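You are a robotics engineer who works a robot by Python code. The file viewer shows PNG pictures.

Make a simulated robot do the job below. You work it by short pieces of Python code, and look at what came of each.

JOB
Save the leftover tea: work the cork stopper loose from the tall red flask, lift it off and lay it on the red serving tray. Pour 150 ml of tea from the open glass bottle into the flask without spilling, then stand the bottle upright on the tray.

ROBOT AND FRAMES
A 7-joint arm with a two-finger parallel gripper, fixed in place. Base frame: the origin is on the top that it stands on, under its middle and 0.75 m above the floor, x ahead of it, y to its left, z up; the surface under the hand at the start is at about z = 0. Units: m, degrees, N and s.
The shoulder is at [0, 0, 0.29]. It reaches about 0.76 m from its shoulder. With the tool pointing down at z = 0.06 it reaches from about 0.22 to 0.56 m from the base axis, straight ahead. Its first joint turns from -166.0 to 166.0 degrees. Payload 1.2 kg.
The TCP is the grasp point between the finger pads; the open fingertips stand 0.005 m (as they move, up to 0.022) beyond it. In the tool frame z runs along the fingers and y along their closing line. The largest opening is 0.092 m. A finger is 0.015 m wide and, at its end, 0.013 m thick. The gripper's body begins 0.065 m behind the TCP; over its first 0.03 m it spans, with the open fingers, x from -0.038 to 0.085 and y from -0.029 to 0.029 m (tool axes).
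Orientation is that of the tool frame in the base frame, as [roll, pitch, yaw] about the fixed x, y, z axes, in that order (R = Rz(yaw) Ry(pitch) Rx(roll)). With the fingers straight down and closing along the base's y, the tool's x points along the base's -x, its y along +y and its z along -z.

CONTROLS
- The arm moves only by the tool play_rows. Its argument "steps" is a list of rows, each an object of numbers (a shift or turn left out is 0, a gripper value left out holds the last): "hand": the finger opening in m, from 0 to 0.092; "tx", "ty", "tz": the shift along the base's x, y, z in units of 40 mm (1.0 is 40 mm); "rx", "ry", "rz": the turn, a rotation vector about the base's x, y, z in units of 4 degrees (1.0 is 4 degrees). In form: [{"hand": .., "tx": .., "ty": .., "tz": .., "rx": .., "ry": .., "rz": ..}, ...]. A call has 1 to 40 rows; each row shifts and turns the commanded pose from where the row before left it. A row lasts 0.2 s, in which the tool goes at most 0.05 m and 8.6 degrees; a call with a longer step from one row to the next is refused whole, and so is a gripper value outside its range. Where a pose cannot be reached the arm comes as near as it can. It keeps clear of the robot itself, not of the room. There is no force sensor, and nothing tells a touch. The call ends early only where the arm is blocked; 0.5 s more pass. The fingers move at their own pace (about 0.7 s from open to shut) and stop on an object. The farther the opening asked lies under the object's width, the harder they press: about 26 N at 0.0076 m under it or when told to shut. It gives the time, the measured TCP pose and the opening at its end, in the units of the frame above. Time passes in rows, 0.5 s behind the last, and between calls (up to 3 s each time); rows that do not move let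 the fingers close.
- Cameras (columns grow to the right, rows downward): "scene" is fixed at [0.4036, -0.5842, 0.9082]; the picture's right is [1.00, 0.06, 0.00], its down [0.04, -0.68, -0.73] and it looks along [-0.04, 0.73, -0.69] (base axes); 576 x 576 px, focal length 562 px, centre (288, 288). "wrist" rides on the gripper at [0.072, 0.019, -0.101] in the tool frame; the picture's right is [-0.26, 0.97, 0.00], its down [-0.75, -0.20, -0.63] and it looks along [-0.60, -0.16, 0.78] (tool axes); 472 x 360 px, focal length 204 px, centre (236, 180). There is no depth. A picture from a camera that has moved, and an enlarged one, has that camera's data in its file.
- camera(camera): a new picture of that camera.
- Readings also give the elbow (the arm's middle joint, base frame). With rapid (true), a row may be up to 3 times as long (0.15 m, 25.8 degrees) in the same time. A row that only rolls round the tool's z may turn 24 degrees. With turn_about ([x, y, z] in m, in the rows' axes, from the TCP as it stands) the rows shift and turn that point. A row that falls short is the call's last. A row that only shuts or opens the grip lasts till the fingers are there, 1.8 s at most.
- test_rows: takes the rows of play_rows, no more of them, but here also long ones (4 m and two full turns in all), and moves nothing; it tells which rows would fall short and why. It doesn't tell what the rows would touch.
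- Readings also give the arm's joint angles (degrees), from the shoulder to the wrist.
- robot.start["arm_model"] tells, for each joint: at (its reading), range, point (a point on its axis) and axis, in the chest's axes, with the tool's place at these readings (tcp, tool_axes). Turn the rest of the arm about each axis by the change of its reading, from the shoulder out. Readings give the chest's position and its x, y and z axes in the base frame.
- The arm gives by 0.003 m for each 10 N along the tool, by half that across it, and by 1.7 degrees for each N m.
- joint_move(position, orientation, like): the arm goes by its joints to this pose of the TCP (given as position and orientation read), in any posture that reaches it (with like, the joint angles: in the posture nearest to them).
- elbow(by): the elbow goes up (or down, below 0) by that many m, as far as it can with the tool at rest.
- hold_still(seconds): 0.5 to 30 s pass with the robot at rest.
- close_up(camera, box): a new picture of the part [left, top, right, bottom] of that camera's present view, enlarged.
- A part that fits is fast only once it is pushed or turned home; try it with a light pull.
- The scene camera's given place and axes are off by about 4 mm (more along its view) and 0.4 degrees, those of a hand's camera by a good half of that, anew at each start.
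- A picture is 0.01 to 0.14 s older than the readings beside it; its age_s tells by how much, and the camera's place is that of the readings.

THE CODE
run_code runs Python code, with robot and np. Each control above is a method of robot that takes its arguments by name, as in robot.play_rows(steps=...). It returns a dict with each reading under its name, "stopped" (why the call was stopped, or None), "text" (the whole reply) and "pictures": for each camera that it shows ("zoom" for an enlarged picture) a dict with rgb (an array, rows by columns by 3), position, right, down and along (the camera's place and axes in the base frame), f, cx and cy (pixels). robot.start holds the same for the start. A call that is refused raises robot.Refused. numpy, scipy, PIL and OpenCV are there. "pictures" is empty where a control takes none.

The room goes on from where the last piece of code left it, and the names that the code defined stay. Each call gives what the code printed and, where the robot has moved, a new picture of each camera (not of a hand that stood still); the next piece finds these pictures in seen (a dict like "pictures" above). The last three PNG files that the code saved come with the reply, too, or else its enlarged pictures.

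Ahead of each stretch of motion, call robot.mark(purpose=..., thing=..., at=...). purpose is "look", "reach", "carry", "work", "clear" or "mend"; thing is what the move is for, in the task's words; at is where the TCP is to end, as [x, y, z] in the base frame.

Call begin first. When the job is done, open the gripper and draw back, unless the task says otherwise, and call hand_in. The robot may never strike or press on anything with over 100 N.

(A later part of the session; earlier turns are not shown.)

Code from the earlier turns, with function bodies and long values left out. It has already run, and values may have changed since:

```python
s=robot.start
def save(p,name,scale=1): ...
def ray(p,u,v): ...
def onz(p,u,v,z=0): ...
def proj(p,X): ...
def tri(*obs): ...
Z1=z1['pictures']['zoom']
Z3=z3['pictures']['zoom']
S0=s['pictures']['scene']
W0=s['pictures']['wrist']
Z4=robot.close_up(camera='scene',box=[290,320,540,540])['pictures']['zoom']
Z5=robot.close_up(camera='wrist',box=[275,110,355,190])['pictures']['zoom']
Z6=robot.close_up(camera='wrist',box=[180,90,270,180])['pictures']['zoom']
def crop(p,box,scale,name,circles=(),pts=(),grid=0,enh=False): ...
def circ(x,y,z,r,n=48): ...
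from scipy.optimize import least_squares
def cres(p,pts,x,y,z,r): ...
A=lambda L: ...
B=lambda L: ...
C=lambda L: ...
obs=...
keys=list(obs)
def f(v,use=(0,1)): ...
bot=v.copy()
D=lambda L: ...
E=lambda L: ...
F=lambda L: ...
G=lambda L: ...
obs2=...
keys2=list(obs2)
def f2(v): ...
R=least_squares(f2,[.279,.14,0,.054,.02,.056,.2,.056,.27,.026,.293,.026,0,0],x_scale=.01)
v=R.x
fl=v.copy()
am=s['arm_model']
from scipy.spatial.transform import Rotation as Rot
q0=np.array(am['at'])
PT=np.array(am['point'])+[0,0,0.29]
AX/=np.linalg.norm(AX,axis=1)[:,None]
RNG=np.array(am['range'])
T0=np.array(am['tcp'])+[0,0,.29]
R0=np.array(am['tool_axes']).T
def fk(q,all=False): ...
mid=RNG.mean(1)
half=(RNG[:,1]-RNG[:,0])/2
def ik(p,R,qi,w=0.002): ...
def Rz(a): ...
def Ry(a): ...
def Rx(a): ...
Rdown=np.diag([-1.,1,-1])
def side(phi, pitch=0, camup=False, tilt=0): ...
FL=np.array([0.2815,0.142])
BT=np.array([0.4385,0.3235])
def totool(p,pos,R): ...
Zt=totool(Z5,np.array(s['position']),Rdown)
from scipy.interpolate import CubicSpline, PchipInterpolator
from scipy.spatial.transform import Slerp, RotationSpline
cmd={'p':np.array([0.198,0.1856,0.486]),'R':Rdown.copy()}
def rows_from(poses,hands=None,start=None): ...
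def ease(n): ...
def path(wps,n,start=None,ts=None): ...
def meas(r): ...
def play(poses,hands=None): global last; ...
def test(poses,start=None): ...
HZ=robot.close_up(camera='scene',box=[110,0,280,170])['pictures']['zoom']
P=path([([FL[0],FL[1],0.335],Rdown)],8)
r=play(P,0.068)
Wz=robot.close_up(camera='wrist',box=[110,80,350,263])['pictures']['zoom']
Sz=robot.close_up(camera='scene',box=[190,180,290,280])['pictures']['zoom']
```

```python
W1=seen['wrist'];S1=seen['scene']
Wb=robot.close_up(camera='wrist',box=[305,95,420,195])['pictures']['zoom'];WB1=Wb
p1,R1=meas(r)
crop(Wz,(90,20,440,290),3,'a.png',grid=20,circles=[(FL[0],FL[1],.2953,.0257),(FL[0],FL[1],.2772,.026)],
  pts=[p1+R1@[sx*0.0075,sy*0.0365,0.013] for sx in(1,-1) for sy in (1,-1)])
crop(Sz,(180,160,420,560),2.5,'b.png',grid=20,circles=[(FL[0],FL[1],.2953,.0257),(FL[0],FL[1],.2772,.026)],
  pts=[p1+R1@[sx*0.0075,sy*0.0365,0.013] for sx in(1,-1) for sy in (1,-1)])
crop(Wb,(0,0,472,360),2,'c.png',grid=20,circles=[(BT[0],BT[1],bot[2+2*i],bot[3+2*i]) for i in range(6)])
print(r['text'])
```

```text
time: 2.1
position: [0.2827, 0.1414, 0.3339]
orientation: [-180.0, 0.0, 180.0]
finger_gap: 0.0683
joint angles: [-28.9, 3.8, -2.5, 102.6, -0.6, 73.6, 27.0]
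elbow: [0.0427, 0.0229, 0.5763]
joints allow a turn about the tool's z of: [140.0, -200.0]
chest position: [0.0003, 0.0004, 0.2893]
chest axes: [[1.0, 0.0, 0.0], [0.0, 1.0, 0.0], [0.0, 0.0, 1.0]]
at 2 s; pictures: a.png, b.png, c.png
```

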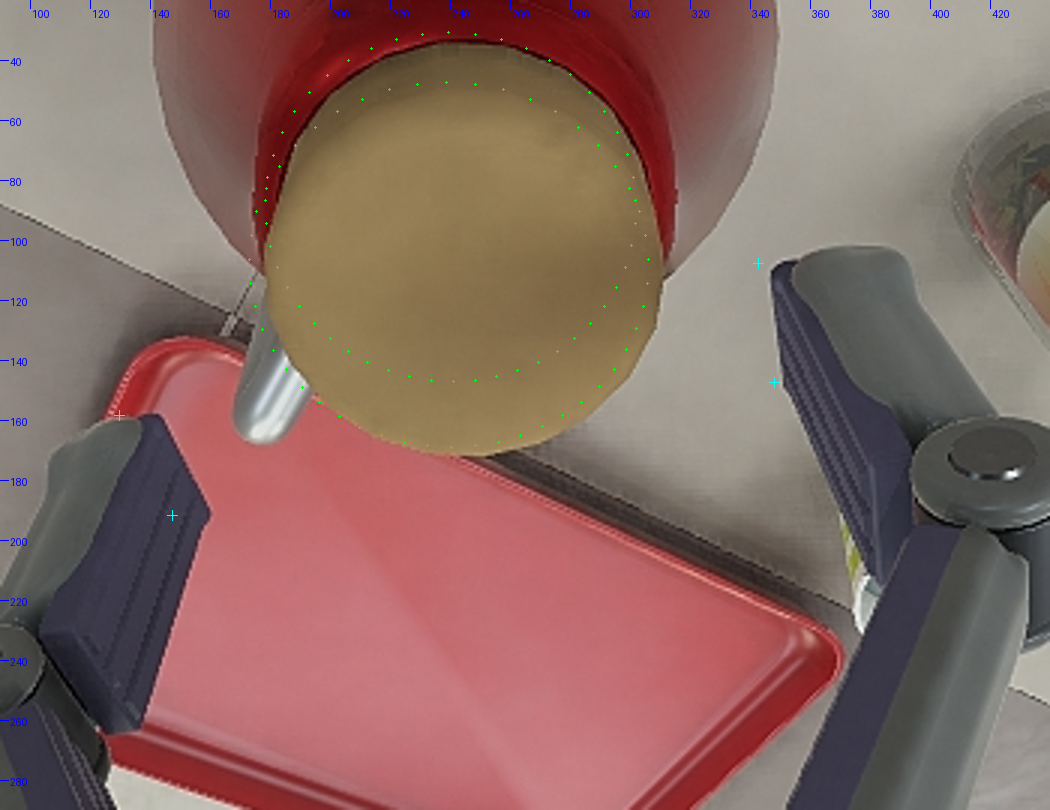

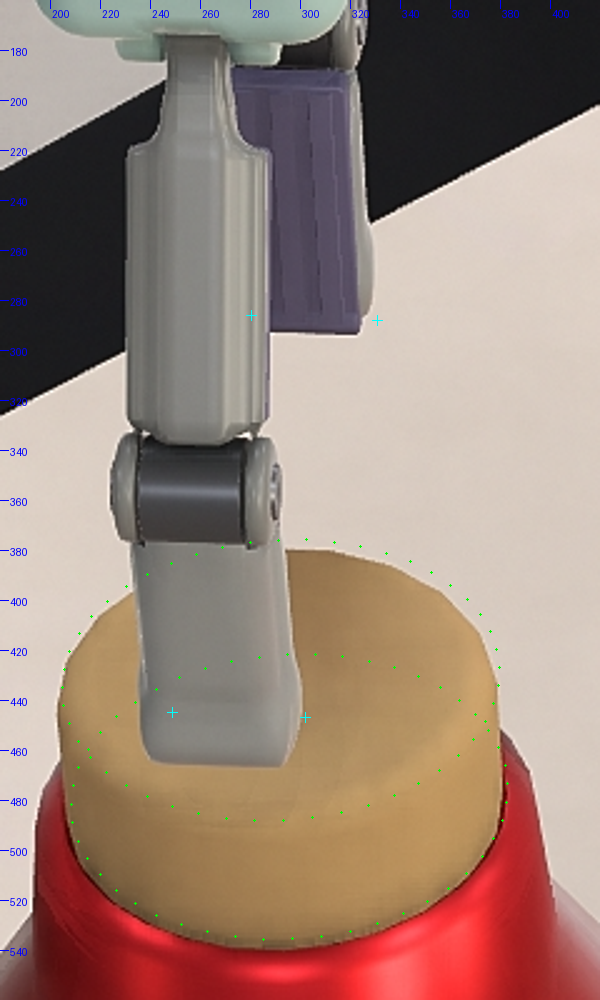

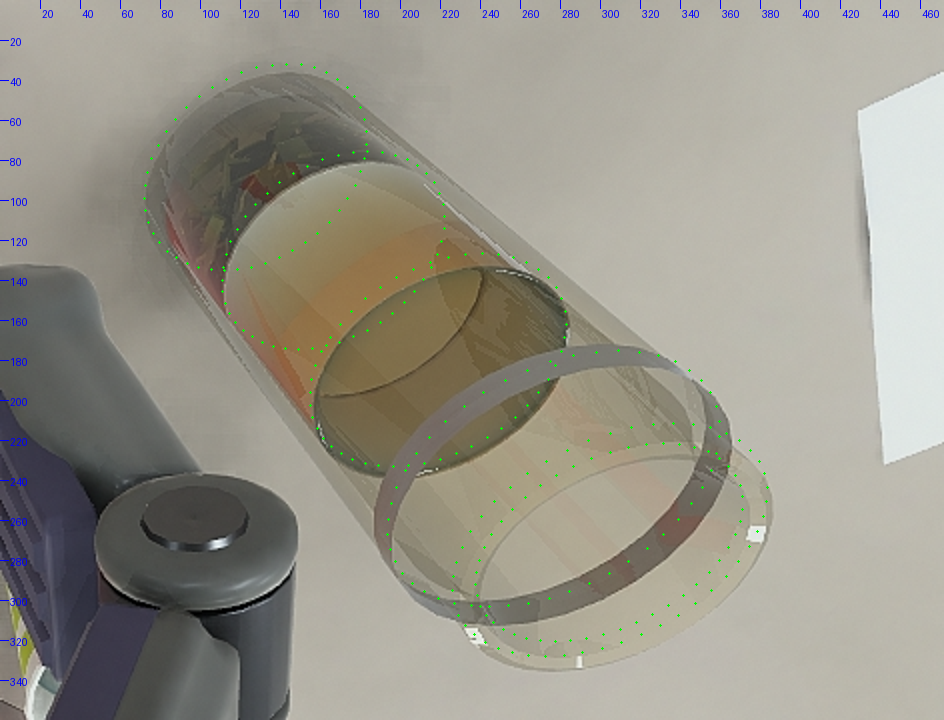

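```python
def cv(L,box,sc): return np.array([[box[0]+x/sc,box[1]+y/sc] for x,y in L])
p0=np.array(s['position'])
def corr(p,c,R=None):
    # c: 3 shifts, 3 turns; in tool axes for the wrist camera (R given), else base axes
    o=dict(p);R=np.eye(3) if R is None else R
    o['position']=np.array(p['position'])+R@c[:3];Q=Rot.from_rotvec(R@c[3:6]).as_matrix()
    for k in('right','down','along'):o[k]=Q@np.array(p[k])
    return o
def cres(p,pts,x,y,z,r):
    # sub-pixel distance of points to a projected horizontal circle
    P=proj(p,circ(x,y,z,r,240));c=P.mean(0);out=[]
    for q in pts:
        i=np.linalg.norm(P-q,axis=1).argmin()
        t=P[(i+1)%240]-P[i-1];t/=np.linalg.norm(t);n=np.array([t[1],-t[0]])
        if n@(P[i]-c)<0:n=-n
        out.append(n@(q-P[i]))
    return np.array(out)
OB=[] # (object,ring,pic,Rtool or None,pts)
for k in keys:
    for j,(p,pts) in enumerate(obs[k]): OB.append(('b',k,p,None if j==0 else Rdown,pts))
for k in keys2:
    for j,(p,pts) in enumerate(obs2[k]): OB.append(('f',k,p,None if j==0 else Rdown,pts))
OB+=[('f','corkbot',Wz,R1,cv([(292,150),(350,80),(460,41),(560,68),(625,135)],(90,20),3)),
('f','corktop',Wz,R1,cv([(267,290),(310,385),(390,440),(470,457),(560,432),(630,372),(662,290)],(90,20),3)),
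('b','base',WB1,R1,cv([(148,200),(175,130),(230,87),(290,72),(335,88)],(0,0),2)),
('b','floor',WB1,R1,cv([(224,290),(245,232),(300,183),(370,162),(415,172)],(0,0),2)),
('b','level',WB1,R1,cv([(314,410),(345,340),(410,288),(490,267),(550,287),(569,325),(345,462),(410,478)],(0,0),2)),
('b','bandtop',WB1,R1,cv([(391,545),(430,460),(520,392),(620,366),(500,624),(600,598),(690,528),(731,440)],(0,0),2)),
('b','lip',WB1,R1,cv([(480,645),(550,671),(640,650),(730,592),(772,510),(755,465)],(0,0),2)),
('b','lipin',WB1,R1,cv([(480,590),(530,518),(600,473),(670,456),(730,474),(749,510)],(0,0),2))]
PO=[] # (pic,Rtool or None,pos,R,tool point fn,uv)
for uv,sx,sy in [((160,416),1,-1),((210,516),-1,-1),((772,270),1,1),((783,385),-1,1)]:
    PO.append((Wz,R1,p1,R1,(sx,sy*0.0342,1),cv([uv],(90,20),3)[0]))
PO.append((Z5,Rdown,p0,Rdown,(1,0.046,0),np.array([219,130])));PO.append((Z5,Rdown,p0,Rdown,(-1,0.046,0),np.array([222,226])))
PO.append((Sz,None,p1,R1,(-1,0.0342,1),cv([(359,332)],(180,160),2.5)[0]))
PO.append((HZ,None,p0,Rdown,(1,0.046,0),np.array([246,429])));PO.append((HZ,None,p0,Rdown,(-1,0.046,0),np.array([277,430])))
def unpack(x):
    d={'cs':x[:6],'cw':x[6:12],'b':x[12:14],'f':x[14:16],'ext':x[16:18],'hw':x[18],'zt':x[19]}
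    i=20
    for k in keys:d['b'+k]=x[i:i+2];i+=2
    for k in keys2:d['f'+k]=x[i:i+2];i+=2
    return d
def fb(x):
    d=unpack(x);r=[]
    for o,k,p,Rt,pts in OB:
        pc=corr(p,d['cs'] if Rt is None else d['cw'],Rt)
        dist=np.linalg.norm(np.r_[d[o],d[o+k][0]]-pc['position'])
        r+=list(cres(pc,pts,*d[o],*d[o+k])/p['f']*dist/0.0005)
    for p,Rt,pos,R,(sx,y,e),uv in PO:
        pc=corr(p,d['cs'] if Rt is None else d['cw'],Rt)
        X=pos+R@[sx*d['hw'],y,d['ext'][e]]
        r+=list((proj(pc,X)[0]-uv)/p['f']*np.linalg.norm(X-pc['position'])/0.0006)
    r+=list(d['cs'][:3]/0.004)+list(d['cs'][3:]/np.radians(.35))+list(d['cw'][:3]/0.002)+list(d['cw'][3:]/np.radians(.22))
    r+=[(d['ext'][0]-0.005)/0.0007,(d['hw']-0.007)/0.001,d['zt']/0.002,(d['bbase'][0]-d['zt'])/0.0005,(d['fbase'][0]-d['zt'])/0.0005]
    return np.array(r)
x0=np.r_[np.zeros(12),BT,FL,0.005,0.014,0.007,0,bot[2:-2],fl[2:-2]]
RB=least_squares(fb,x0,x_scale=0.002,loss='soft_l1');cal=unpack(RB.x)
for k,v in cal.items():print(k,np.round(v,4))
print(np.std(RB.fun))
```

```text
cs [-0.     -0.0001 -0.0036  0.003   0.0005 -0.0023]
cw [ 0.0005 -0.0036  0.0018 -0.0012 -0.0039 -0.0081]
b [0.4383 0.321 ]
f [0.2828 0.1409]
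ext [0.005  0.0128]
hw 0.0073
zt 0.0037
bbase [0.0037 0.0318]
bfloor [0.0628 0.029 ]
blevel [0.124  0.0289]
bbandtop [0.1771 0.0332]
blip [0.1981 0.0288]
blipin [0.1983 0.0249]
binnerbot [0.0145 0.0299]
fbase [0.0037 0.0541]
fring0 [0.0248 0.0558]
fshoulder [0.2106 0.0562]
fcorkbot [0.277  0.0258]
fcorktop [0.2954 0.0253]
1.068625073868117
at 2 s; pictures: none, as the robot has not moved
```

```python
FL=np.array([0.2826,0.1410])
robot.mark(purpose='reach',thing='cork stopper',at=[FL[0],FL[1],0.298])
pg=np.array([FL[0]-0.0004,FL[1]+0.0002,0.2985])
P=path([(pg,Rdown)],5)+[(pg,Rdown)]*2
r=play(P,[0.068]*6+[0.04])
Wz=robot.close_up(camera='wrist',box=[130,80,350,248])['pictures']['zoom']
Sz=robot.close_up(camera='scene',box=[190,200,290,300])['pictures']['zoom']
Sf0=robot.close_up(camera='scene',box=[170,230,330,390])['pictures']['zoom']
```

```text
t 4.3 stopped None pos [0.2824 0.1411 0.2979] err [ 0.0002 -0.0001 -0.0006] rot err [ 0.  -0.1  0.1] gap 0.0505 q [-28.7, 5.4, -2.4, 108.4, -0.5, 66.1, 26.7]
at 4 s; pictures: scene, wrist, 016_zoom.png, 017_zoom.png, 018_zoom.png
```

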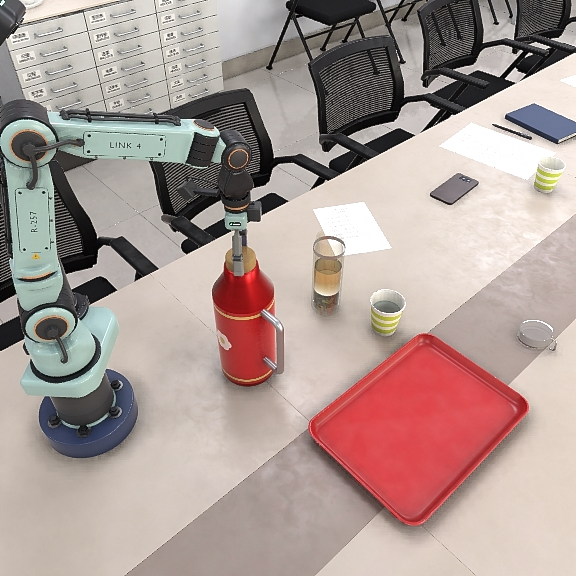

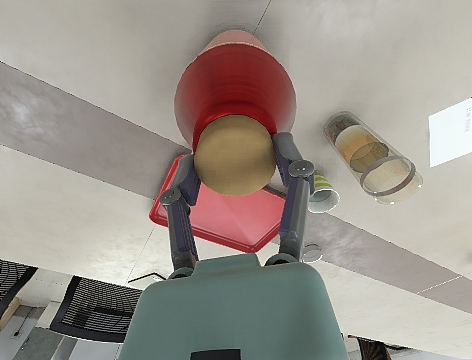

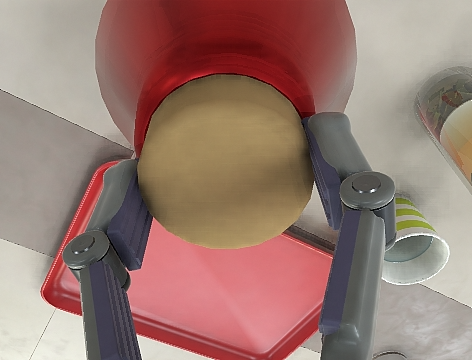

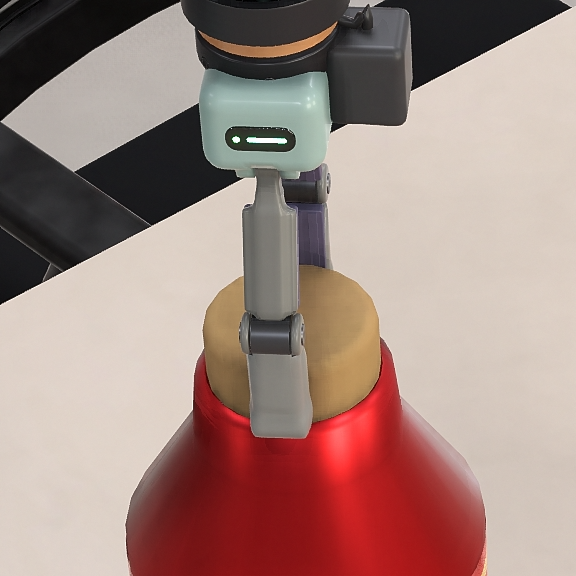

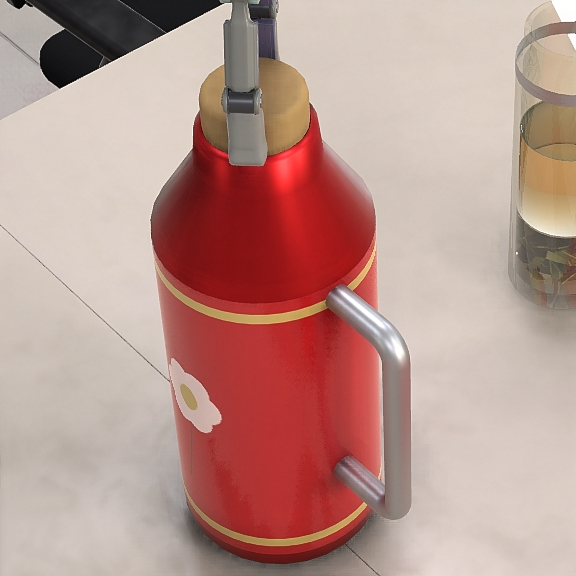

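```python
robot.mark(purpose='work',thing='cork stopper',at=[pg[0],pg[1],0.300])
r=play(path([(pg+[0,0,0.0015],Rz(14)@Rdown)],4),0.04)
Sf1=robot.close_up(camera='scene',box=[170,230,330,390])['pictures']['zoom']
Sz=robot.close_up(camera='scene',box=[190,200,290,300])['pictures']['zoom']
```

```text
t 5.6 stopped None pos [0.2822 0.1422 0.2977] err [ 0.      0.001  -0.0023] rot err [-0.  -0.  -0.2] gap 0.0505 q [-29.4, 5.4, -3.0, 108.4, -0.6, 66.2, 13.1]
at 6 s; pictures: scene, wrist, 021_zoom.png, 022_zoom.png
```

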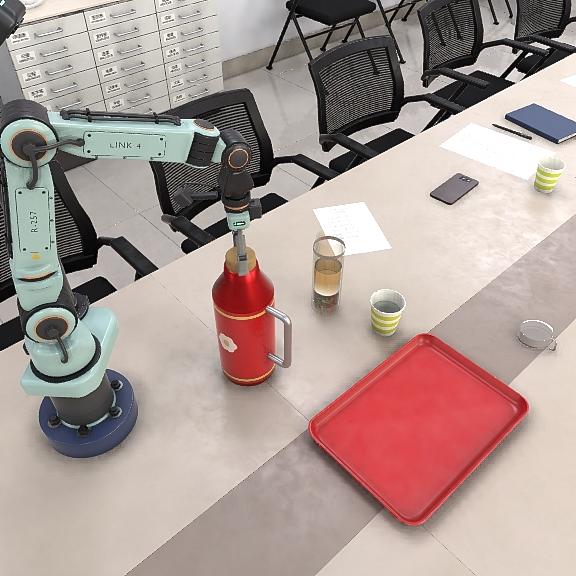

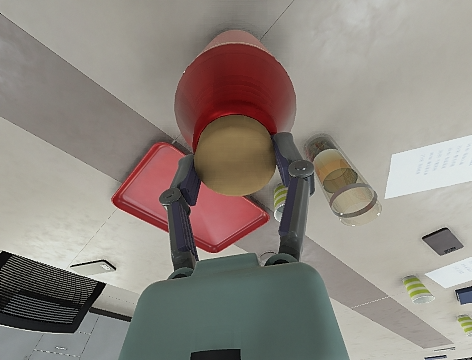

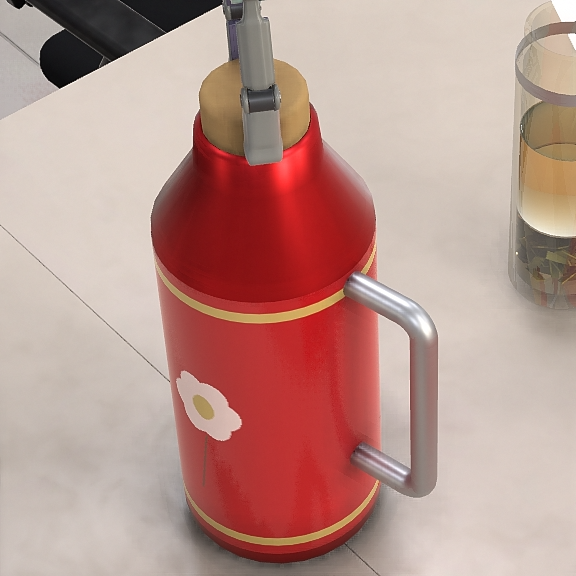

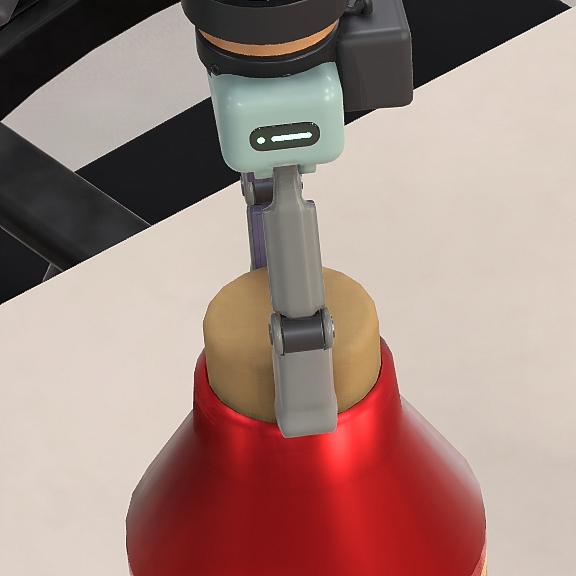

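```python
r=play(path([(pg+[0,0,0.0045],Rdown)],4),0.04)
Sf2=robot.close_up(camera='scene',box=[170,230,330,390])['pictures']['zoom']
Sz=robot.close_up(camera='scene',box=[190,200,290,300])['pictures']['zoom']
import cv2
def shift(a,b,box):
    A_=cv2.cvtColor(np.asarray(a['rgb']).astype('uint8'),cv2.COLOR_RGB2GRAY).astype('float32')[box[1]:box[3],box[0]:box[2]]
    B_=cv2.cvtColor(np.asarray(b['rgb']).astype('uint8'),cv2.COLOR_RGB2GRAY).astype('float32')[box[1]:box[3],box[0]:box[2]]
    M=np.eye(2,3,dtype='float32');cc,M=cv2.findTransformECC(A_,B_,M,cv2.MOTION_TRANSLATION);return M[:,2],cc
for nm,b in (('shoulder',(140,170,320,340)),('base',(170,500,330,575)),('cork',(195,50,222,110))):
    print(nm,shift(Sf0,Sf1,b),shift(Sf0,Sf2,b))
```

```text
t 6.8 stopped None pos [0.2822 0.1425 0.3025] err [ 0.      0.0013 -0.0005] rot err [-0.  -0.   0.3] gap 0.0505 q [-28.5, 5.2, -1.9, 107.6, -0.3, 67.2, 26.5]
shoulder (array([ 0.0672, -0.7561], dtype=float32), 0.9991330442849136) (array([ 0.049 , -0.8061], dtype=float32), 0.999188954887919)
base (array([-0.0354, -0.7389], dtype=float32), 0.9968632240662094) (array([-0.0939, -0.8331], dtype=float32), 0.995737327231964)
cork (array([ 0.2688, -0.9717], dtype=float32), 0.9723771926757775) (array([-1.0387, -8.2572], dtype=float32), 0.97387993849402)
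at 7 s; pictures: scene, wrist, 025_zoom.png, 026_zoom.png
```

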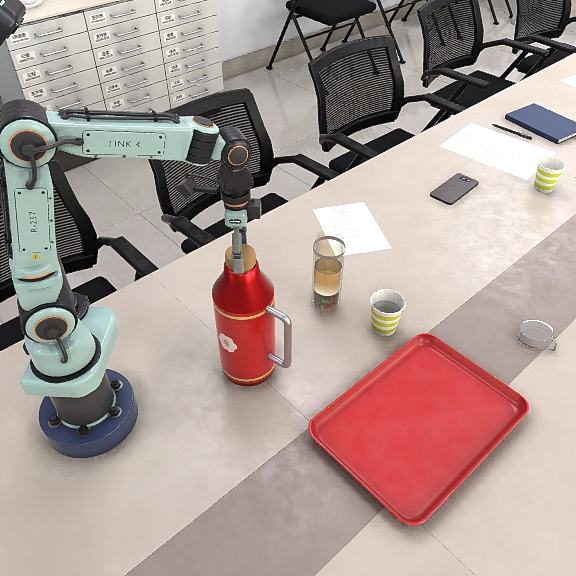

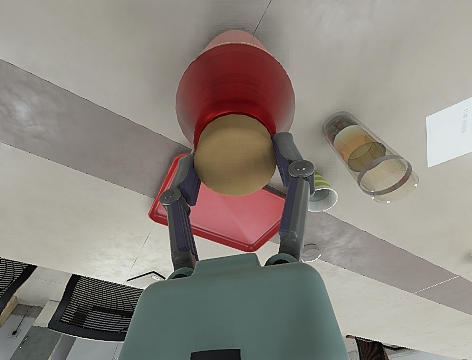

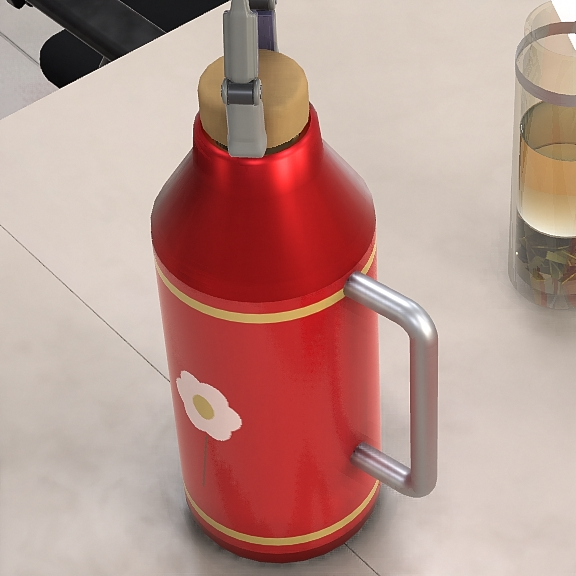

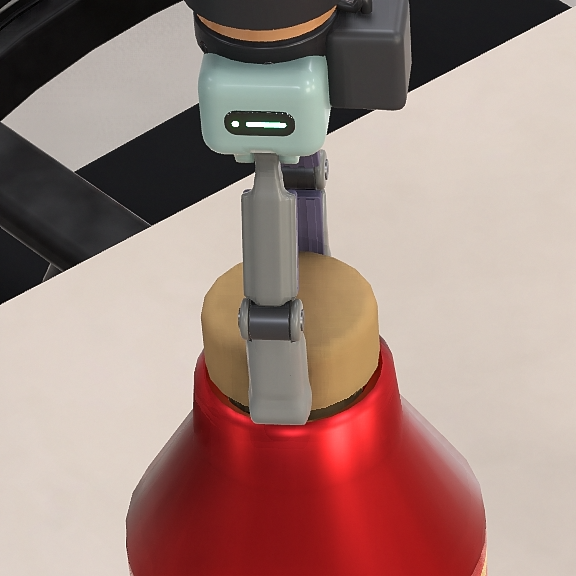

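```python
robot.mark(purpose='carry',thing='cork stopper',at=[pg[0],pg[1],0.365])
r=play(path([([pg[0],pg[1],0.365],Rdown)],7),0.04)
Sf3=robot.close_up(camera='scene',box=[170,230,330,390])['pictures']['zoom']
Sz=robot.close_up(camera='scene',box=[190,190,290,290])['pictures']['zoom']
Wz=robot.close_up(camera='wrist',box=[150,40,330,177])['pictures']['zoom']
for nm,b in (('shoulder',(140,170,320,340)),('base',(170,500,330,575))):
    print(nm,shift(Sf0,Sf3,b))
```

```text
t 8.5 stopped None pos [0.2835 0.1424 0.3629] err [ 0.0013  0.0012 -0.0021] rot err [-0.  -0.   0.3] gap 0.0505 q [-28.2, 3.1, -1.6, 97.0, -0.2, 79.8, 26.5]
shoulder (array([ 0.0594, -0.8276], dtype=float32), 0.9991365744906294)
base (array([-0.1039, -0.8322], dtype=float32), 0.9965848463670778)
at 9 s; pictures: scene, wrist, 029_zoom.png, 030_zoom.png, 031_zoom.png
```

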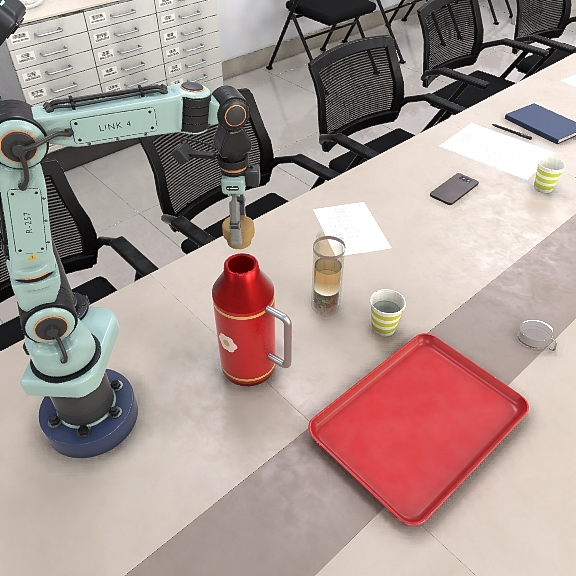

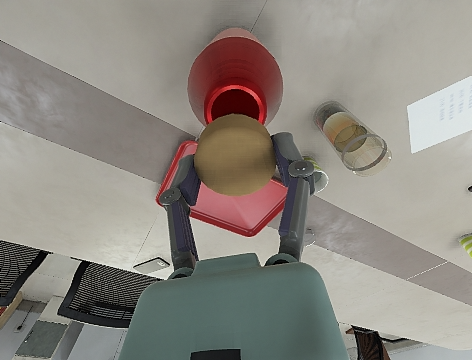

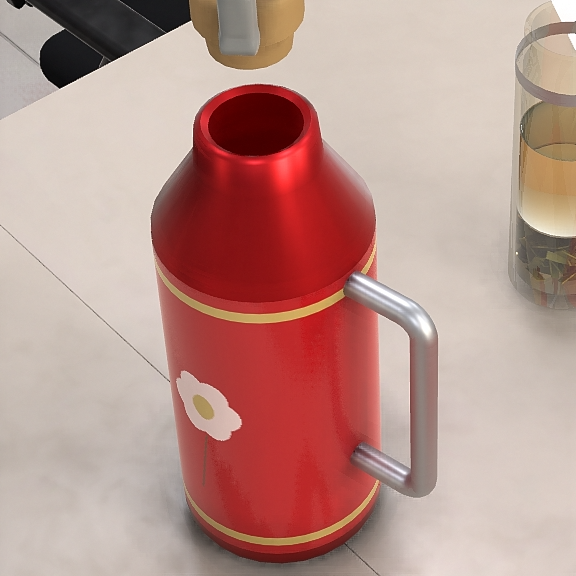

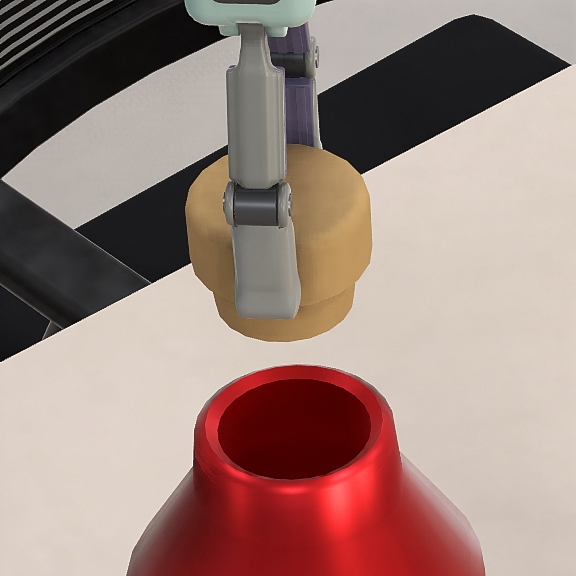

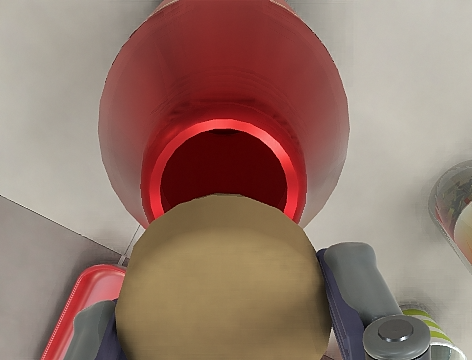

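```python
CAMT=np.array([0.072,0.019,-0.101])
def wpose(p):
    # tool pose from a wrist picture's camera data
    Ct=Rdown.T@np.array([W0['right'],W0['down'],W0['along']]).T
    R=np.array([p['right'],p['down'],p['along']]).T@np.linalg.inv(Ct)
    U,_,Vt=np.linalg.svd(R);R=U@Vt
    return np.array(p['position'])-R@(Rdown.T@(np.array(W0['position'])-p0)),R
def cS(p):return corr(p,cal['cs'])
def cW(p):return corr(p,cal['cw'],wpose(p)[1])
pw,Rw=wpose(Wz);print(pw)
SzM,WzM=Sz,Wz
def fitc(ob,x0,fix={}):
    idx=[i for i in range(4) if i not in fix]
    def full(x):
        v=np.zeros(4);v[idx]=x
        for k in fix:v[k]=fix[k]
        return v
    R=least_squares(lambda x:np.concatenate([cres(p,np.array(pts,float),*full(x))/p['f']*np.linalg.norm(full(x)[:3]-p['position'])*1000 for p,pts in ob]),np.array(x0)[idx],x_scale=.01)
    return full(R.x),np.std(R.fun)
mi=fitc([(cS(Sz),[(218,428),(240,393),(295,378),(350,394),(371,428),(350,463),(295,479),(240,464)]),(cW(Wz),[(160,193),(175,152),(222,128),(265,143),(287,185)])],[.283,.141,.275,.022]);print('mouth inner',mi)
print('plug bottom',fitc([(cS(Sz),[(217,308),(240,331),(285,342),(325,334),(351,310)])],[pw[0],pw[1],.32,.02],{0:pw[0]+0.0005,1:pw[1]}))
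print('head bottom',fitc([(cS(Sz),[(192,265),(212,290),(320,302),(355,283),(372,255)])],[pw[0],pw[1],.34,.026],{0:pw[0]+0.0005,1:pw[1]}))
crop(cS(Sz),(160,120,420,520),2.4,'a.png',grid=20,circles=[tuple(mi[0])])
Wt=robot.close_up(camera='wrist',box=[140,130,310,260])['pictures']['zoom']
crop(Z4,(20,200,220,380),4,'b.png',grid=20,enh=True)
crop(Wt,(0,0,472,360),2,'c.png',grid=20)
```

```text
[0.2823 0.1409 0.3627]
mouth inner (array([0.282 , 0.1404, 0.2755, 0.0231]), np.float64(0.6926265699289085))
plug bottom (array([0.2828, 0.1409, 0.3244, 0.0197]), np.float64(0.3294307766322822))
head bottom (array([0.2828, 0.1409, 0.3412, 0.0257]), np.float64(0.15900419299931493))
at 9 s; pictures: a.png, b.png, c.png
```

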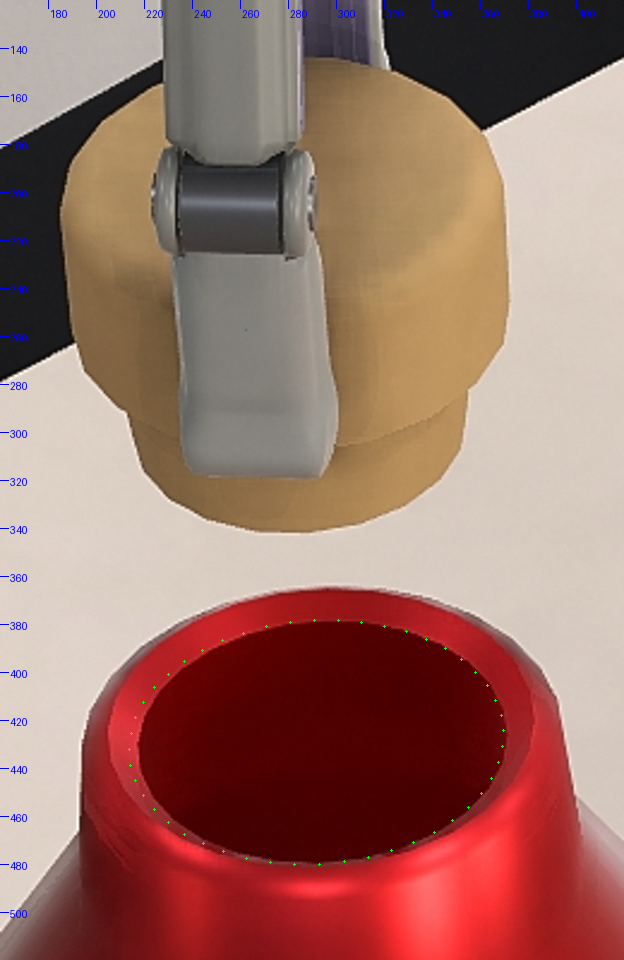

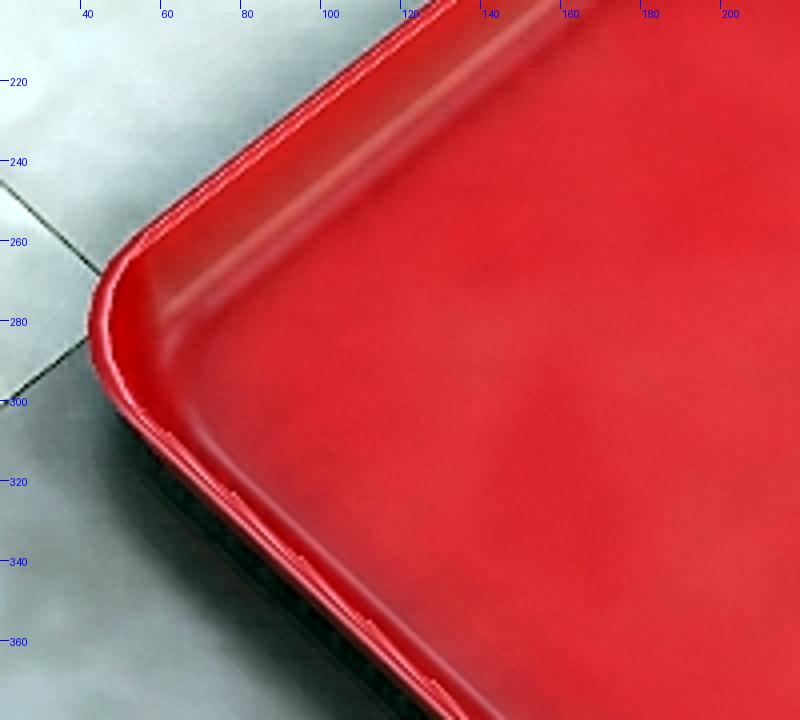

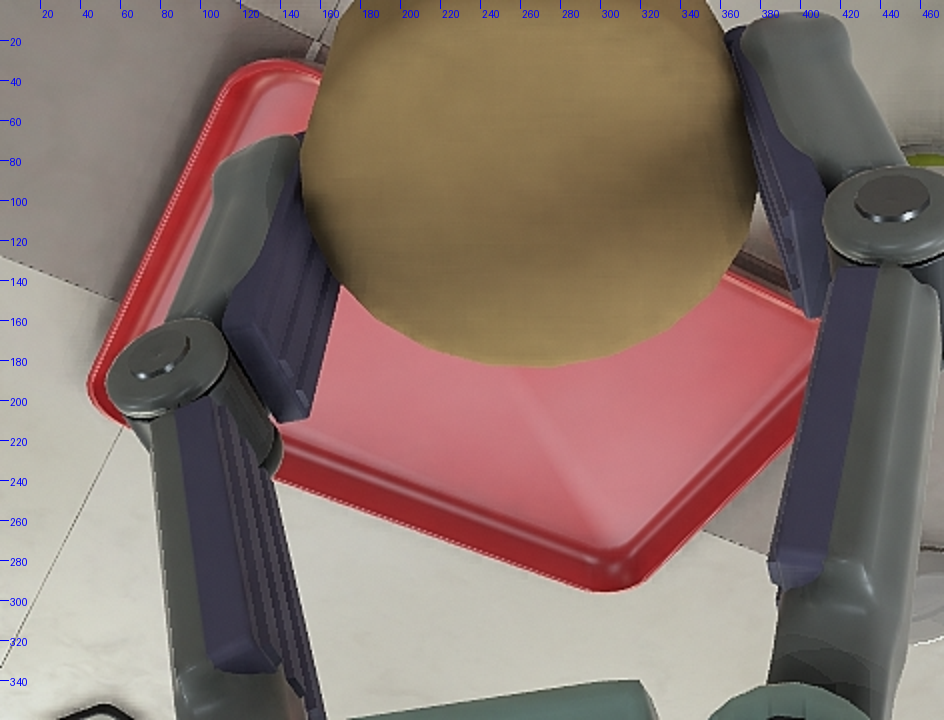

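```python
CK=np.array([0.52,0.02,0.0425])
P=path([([0.38,0.09,0.345],Rdown),([0.49,0.03,0.20],Rdown),(CK+[0,0,0.04],Rdown),(CK,Rdown)],19,ts=[0,.26,.62,.88,1])
print(max(np.linalg.norm([x['tx'],x['ty'],x['tz']]) for x in rows_from(P)));test(P)
robot.mark(purpose='carry',thing='cork stopper',at=CK.tolist())
r=play(P,0.04)
u,v_=proj(S0,CK)[0]
Sz=robot.close_up(camera='scene',box=[int(u-50),int(v_-50),int(u+50),int(v_+50)])['pictures']['zoom']
Wz=robot.close_up(camera='wrist',box=[130,60,350,228])['pictures']['zoom'];print(wpose(Wz)[0])
```

```text
1.2280172782487209
every row is in reach
t 12.6 stopped None pos [0.5193 0.0214 0.0435] err [-0.0007  0.0014  0.001 ] rot err [ 0.  -0.1  0.2] gap 0.0505 q [-4.1, 69.0, -6.3, 55.5, -10.2, 55.2, 10.0]
[0.52   0.019  0.0429]
at 13 s; pictures: scene, wrist, 036_zoom.png, 037_zoom.png
```

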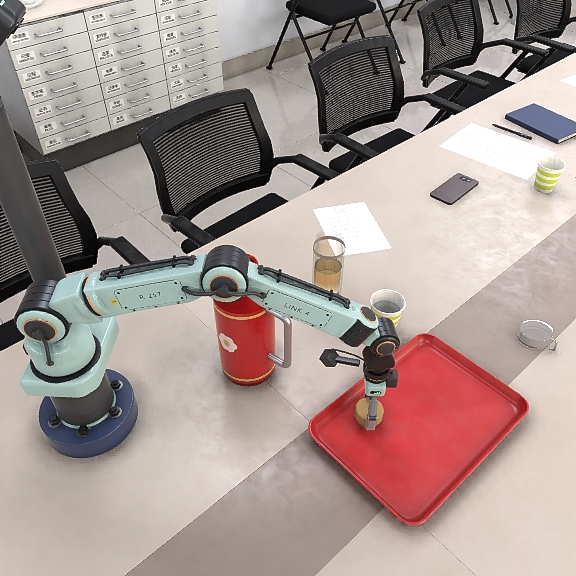

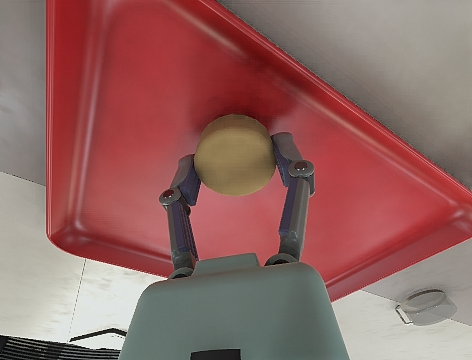

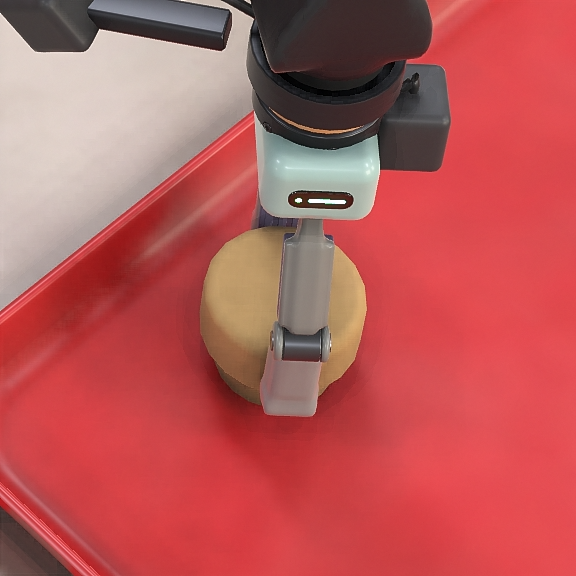

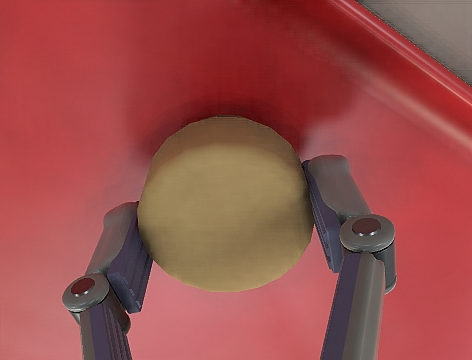

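```python
BT=np.array([0.4383,0.3215]);FL=np.array([0.2828,0.1408])
qnow=np.array(last['joint angles'])
def jac(q):
    p,R=fk(q);J=np.zeros((6,7))
    for i in range(7):
        d=q.copy();d[i]+=0.01;p2,R2=fk(d)
        J[:3,i]=(p2-p)/np.radians(.01);J[3:,i]=Rot.from_matrix(R2@R.T).as_rotvec()/np.radians(.01)
    return J
def follow(poses,q,k=0.0):
    out=[];q=np.array(q,float)
    for p,R in poses:
        for it in range(5):
            a,b=fk(q);e=np.r_[p-a,Rot.from_matrix(R@b.T).as_rotvec()]
            J=jac(q);Jp=J.T@np.linalg.inv(J@J.T+1e-5*np.eye(6))
            dq=Jp@e
            if it<2: dq+=(np.eye(7)-Jp@J)@(-k*((q-mid)/half)**3)
            q=q+np.degrees(dq)
        out.append(q.copy())
    return np.array(out)
def sd_cyl(X,c,r,z0,z1):
    a=np.linalg.norm(X[:,:2]-c,axis=1)-r;b=np.maximum(z0-X[:,2],X[:,2]-z1)
    return np.where((a>0)&(b>0),np.hypot(a,b),np.maximum(a,b))
def sd_flask(X):
    d=np.minimum(sd_cyl(X,FL,.057,0,.212),sd_cyl(X,FL,.031,0,.277))
    for rr,zz in((.051,.225),(.044,.238),(.037,.25)):d=np.minimum(d,sd_cyl(X,FL,rr,0,zz))
    for t in(.065,.085,.1):d=np.minimum(d,sd_cyl(X,FL+t*np.array([np.cos(-.54),np.sin(-.54)]),.01,0,.21))
    return d
TS=np.array([[0,sy*.053,z,.012] for sy in(1,-1) for z in(0,-.02)]+[[0,sy*.06,-.035,.016] for sy in(1,-1)]+[[0,sy*.04,-.06,.015] for sy in(1,-1)]+[[0,0,-.09,.035],[-.025,0,-.09,.02],[.072,.019,-.105,.025],[.04,.01,-.115,.015],[0,0,-.13,.035],[0,0,-.16,.04],[0,0,-.196,.048]])
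def body(q):
    p,R,J=fk(q,True)
    X=[(p+TS[:,:3]@R.T)];rad=[TS[:,3]]
    t=np.linspace(0,1,8)[:,None]
    X+=[J[1]+(J[3]-J[1])*t,J[3]+(J[5]-J[3])*t];rad+=[np.full(8,.06),np.full(8,.05)]
    return np.vstack(X),np.concatenate(rad)
def clear(Q,bottle=True):
    o=[]
    for q in Q:
        X,rad=body(q)
        o.append([(sd_flask(X)-rad).min(),(sd_cyl(X,BT,.033,0,.198)-rad).min() if bottle else 9,(sd_cyl(X,np.array([.563,.26]),.04,0,.085)-rad).min(),(X[:,2]-rad).min()])
    return np.array(o)
PHI=-8;PIT=15;GZ=0.108
Rg=side(PHI,PIT);zg=Rg[:,2]
PG=np.r_[BT,GZ]+0.002*zg
pre=PG-0.075*zg
wps=[(CK+[-0.004,0.004,0.07],Rdown),([0.47,0.11,0.27],side(0,72)),([0.42,0.25,0.31],side(-3,52)),([0.372,0.32,0.235],side(-6,30)),(pre,Rg)]
Pb=path(wps,28)
rw=rows_from(Pb);print(max(np.linalg.norm([x['tx'],x['ty'],x['tz']]) for x in rw),max(np.linalg.norm([x['rx'],x['ry'],x['rz']]) for x in rw))
for k in(0,0.1,0.4):
    Q=follow(Pb+path([(PG,Rg)],5,start=Pb[-1]),qnow,k);c=clear(Q);print(k,c.min(0),c.argmin(0),Q[-6].round(0),Q[-1].round(0),fk(Q[-1],True)[2][3])
t=test(Pb+path([(PG,Rg)],5,start=Pb[-1]));print(t)
```

```text
1.0100325411998134 1.4417677106056335
0 [0.0506 0.008  0.0812 0.0326] [ 6 32 32  0] [-75.  66.  -7.  91.  66.  -1.  67.] [-67.  72. -11.  81.  59.  -4.  61.] [0.1162 0.2608 0.3492]
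0.1 [0.0506 0.008  0.0812 0.0326] [ 6 32 32  0] [-79.  67. -14.  92.  61.   2.  69.] [-72.  74. -21.  82.  52.   0.  65.] [0.0967 0.2698 0.3437]
0.4 [0.0506 0.008  0.0812 0.0326] [ 6 32 32  0] [-85.  69. -23.  93.  53.   6.  73.] [-77.  76. -28.  83.  46.   4.  69.] [0.0806 0.2763 0.3368]
every row is in reach
{'stopped': None, 'text': 'every row is in reach', 'every row is in reach': '', 'pictures': {}}
at 13 s; pictures: scene, wrist
```

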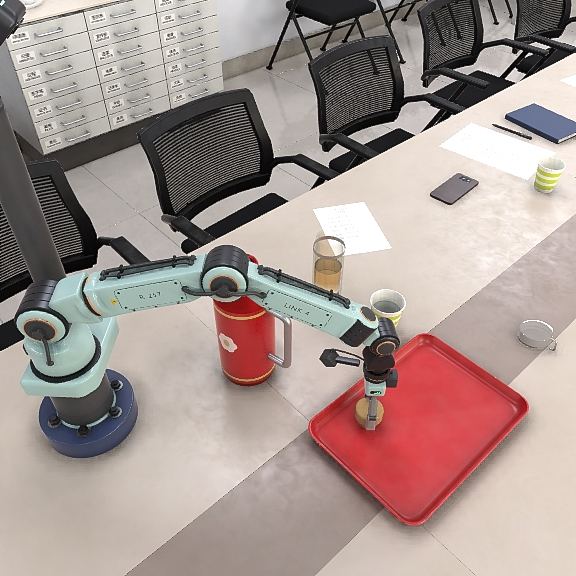

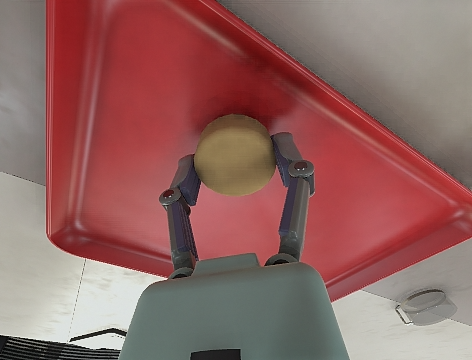

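```python
Q=follow(Pb,qnow,0.1);print(clear(Q)[:,:2].T.round(3))
qg=follow(path([(PG,Rg)],5,start=Pb[-1]),Q[-1],0.1)[-1]
HB=0.196
def pour_pose(phi,tilt,back,zl,lat=0):
    # outer lip 'back' m before the mouth's centre, at height zl
    Rb=Rz(phi)@Rx(tilt);m=Rz(phi)@np.array([0,-1.,0]);l=Rz(phi)@np.array([1.,0,0])
    lip=np.r_[FL,zl]-m*back+l*lat
    c=lip-Rb@np.array([0,-0.029,HB-GZ])
    R=side(phi,PIT,False,tilt)
    return c+0.002*R[:,2],R
def bottle_pts(p,R):
    Rb=R@side(0,PIT).T;c=p-0.002*R[:,2]
    X=np.vstack([circ(0,0,z-GZ,r_,24) for z,r_ in [(0,.033),(.03,.033),(.06,.033),(.09,.033),(.12,.033),(.14,.033),(.16,.033),(.168,.033),(.175,.033),(.185,.029),(.196,.029)]])
    return c+X@Rb.T
for phi in(-25,-35,-45):
    wp=[(PG+[0,0,0.06],Rg),pour_pose(phi*.7,20,0.09,0.315),pour_pose(phi,50,0.03,0.315),pour_pose(phi,66,0.01,0.30)]
    Pc=path(wp,30,start=(PG,Rg))+[pour_pose(phi,t,0.008,0.295) for t in(70,75,80,85,90,93)]
    for k in (0,0.2):
        Q=follow(Pc,qg,k);c=clear(Q,False);print(phi,k,c.min(0),c.argmin(0),Q[29].round(0),Q[-1].round(0),fk(Q[-1],True)[2][3])
    print(min(sd_flask(bottle_pts(*x)).min() for x in Pc))
    test(Pb[1::3]+[Pb[-1]]+[(PG,Rg)]+Pc[1::2])
```

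```text
[[0.059 0.059 0.059 0.058 0.056 0.054 0.051 0.052 0.062 0.079 0.071 0.066 0.061 0.065 0.078 0.096 0.09  0.082 0.08  0.073 0.067 0.065 0.067 0.069
  0.069 0.07  0.07  0.07 ]
 [0.206 0.206 0.205 0.205 0.203 0.201 0.196 0.186 0.173 0.162 0.151 0.137 0.121 0.105 0.098 0.099 0.097 0.081 0.064 0.052 0.043 0.04  0.041 0.043
  0.043 0.043 0.043 0.043]]
-25 0 [0.0135 9.     0.0816 0.0416] [25  0  0  0] [-86.  36. -16. 125.  73.  -1. 137.] [-87.  34. -18. 127.  79.  -4. 163.] [0.0173 0.1838 0.5157]
-25 0.2 [0.0135 9.     0.0816 0.0416] [25  0  0  0] [-99.  40. -35. 125.  61.   2. 138.] [-103.   39.  -39.  128.   66.   -1.  164.] [-0.027   0.1983  0.5021]
0.005053273091198157
would fall short: row 28, 29 (row 28: the arm would meet the robot's body; short by 0.003 m and 2.0 degrees; no clear posture reaches the last pose from here; it does with the tool turned by [3.0, 15.0, 1.0] degrees about the base axes)
-35 0 [0.0135 9.     0.0816 0.0416] [25  0  0  0] [-83.  40. -17. 115.  75.   8. 132.] [-84.  38. -18. 118.  81.   4. 158.] [0.0297 0.1979 0.502 ]
-35 0.2 [0.0135 9.     0.0816 0.0416] [25  0  0  0] [-97.  45. -38. 117.  60.  13. 135.] [-101.   44.  -42.  119.   65.    9.  160.] [-0.0205  0.2165  0.4843]
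0.005053273091198157
would fall short: row 28, 29 (row 28: the arm would meet the robot's body; short by 0.004 m and 3.0 degrees; no clear posture reaches the last pose from here; it does with the tool turned by [5.0, 14.0, 1.0] degrees about the base axes)
-45 0 [0.0135 9.     0.0816 0.0418] [26  0  0  0] [-79.  45. -17. 106.  78.  16. 127.] [-81.  42. -18. 108.  84.  12. 152.] [0.0444 0.2115 0.4858]
-45 0.2 [0.0135 9.     0.0816 0.0418] [26  0  0  0] [-95.  51. -42. 108.  59.  23. 132.] [-98.  49. -45. 111.  64.  19. 156.] [-0.0104  0.2344  0.4631]
0.005053273091198147
would fall short: row 28, 29 (row 28: the arm would meet the robot's body; short by 0.005 m and 3.0 degrees; no clear posture reaches the last pose from here; it does with the tool turned by [7.0, 13.0, 1.0] degrees about the base axes)
at 13 s; pictures: scene, wrist
```

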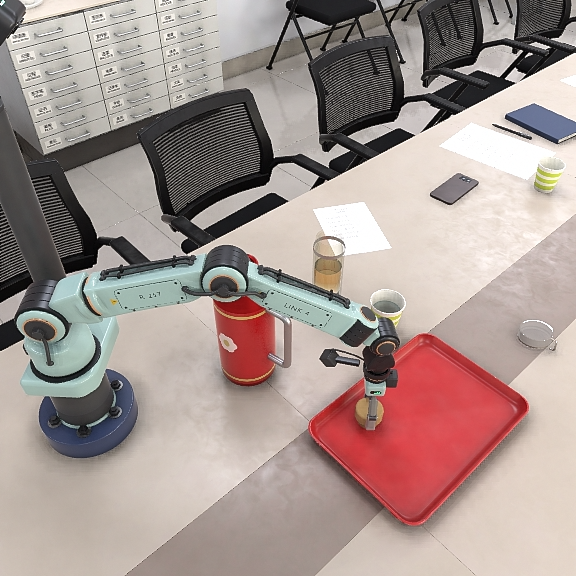

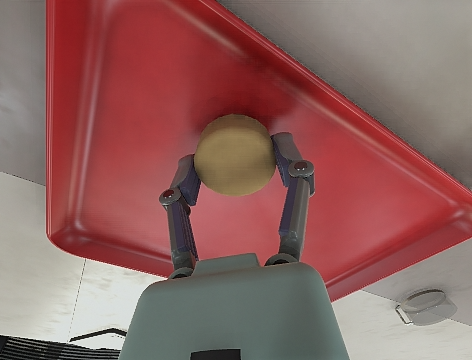

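```python
Mz=robot.close_up(camera='scene',box=[0,200,200,400])['pictures']['zoom']
Mz=robot.close_up(camera='scene',box=[0,0,300,300])['pictures']['zoom']
def pour_pose(phi,tilt,back,zl,lat=0,pit=None):
    pit=PIT if pit is None else pit
    sg=1 if tilt>=0 else -1
    Rb=Rz(phi)@Rx(tilt);m=Rz(phi)@np.array([0,-1.*sg,0]);l=Rz(phi)@np.array([1.,0,0])
    lip=np.r_[FL,zl]-m*back+l*lat
    c=lip-Rb@np.array([0,-0.029*sg,HB-GZ])
    R=side(phi,pit,False,tilt)
    return c+0.002*R[:,2],R
for pit in(15,5):
  Rg_=side(PHI,pit)
  for phi in(-35,-50,-65,-80):
    wp=[(PG+[0,0,0.06],Rg_),pour_pose(phi*.7,20,0.09,0.315,pit=pit),pour_pose(phi,50,0.03,0.315,pit=pit),pour_pose(phi,66,0.01,0.30,pit=pit)]
    Pc=path(wp,16,start=(PG,Rg_))+[pour_pose(phi,t,0.008,0.293,pit=pit) for t in(70,75,80,85,88,91,94)]
    print(pit,phi,end=' ');test(Pb[1::3]+[Pb[-1]]+[(PG,Rg_)]+Pc)
```

```text
15 -35 would fall short: row 31, 32, 33, 34 (row 31: the arm would meet the robot's body; short by 0.003 m and 2.0 degrees; no clear posture reaches the last pose from here; it does with the tool turned by [5.0, 14.0, 1.0] degrees about the base axes)
15 -50 would fall short: row 31, 32, 33, 34 (row 31: the arm would meet the robot's body; short by 0.006 m and 3.0 degrees; no clear posture reaches the last pose from here; it does with the tool turned by [9.0, 12.0, 1.0] degrees about the base axes)
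15 -65 would fall short: row 31, 32, 33, 34 (row 31: the arm would meet the robot's body; short by 0.005 m and 3.0 degrees; no clear posture reaches the last pose from here; it does with the tool turned by [11.0, 10.0, 1.0] degrees about the base axes)
15 -80 would fall short: row 33, 34 (row 33: the arm would meet the robot's body; short by 0.004 m and 3.0 degrees; no clear posture reaches the last pose from here; it does with the tool turned by [14.0, 6.0, 1.0] degrees about the base axes)
5 -35 would fall short: row 19, 20, 21, 22, 23, 24, 25, 26, 27, 28, 29, 30, 31, 32, 33, 34 (row 19: the arm would meet the robot's body; short by 0.018 m and 8.0 degrees; no clear posture reaches the last pose from here; it does with the tool turned by [7.0, 13.0, 1.0] degrees about the base axes)
5 -50 would fall short: row 20, 21, 22, 23, 24, 25, 26, 27, 28, 29, 30, 31, 32, 33, 34 (row 20: the arm would meet the robot's body; short by 0.007 m and 3.0 degrees; no clear posture reaches the last pose from here; it does with the tool turned by [7.0, 7.0, 11.0] degrees about the base axes)
5 -65 would fall short: row 26, 27, 28, 29, 30, 31, 32, 33, 34 (row 26: the arm would meet the robot's body; short by 0.006 m and 5.0 degrees; no clear posture reaches the last pose from here; it does with the tool turned by [13.0, 7.0, 1.0] degrees about the base axes)
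5 -80 every row is in reach
at 13 s; pictures: scene, wrist, 045_zoom.png, 046_zoom.png
```

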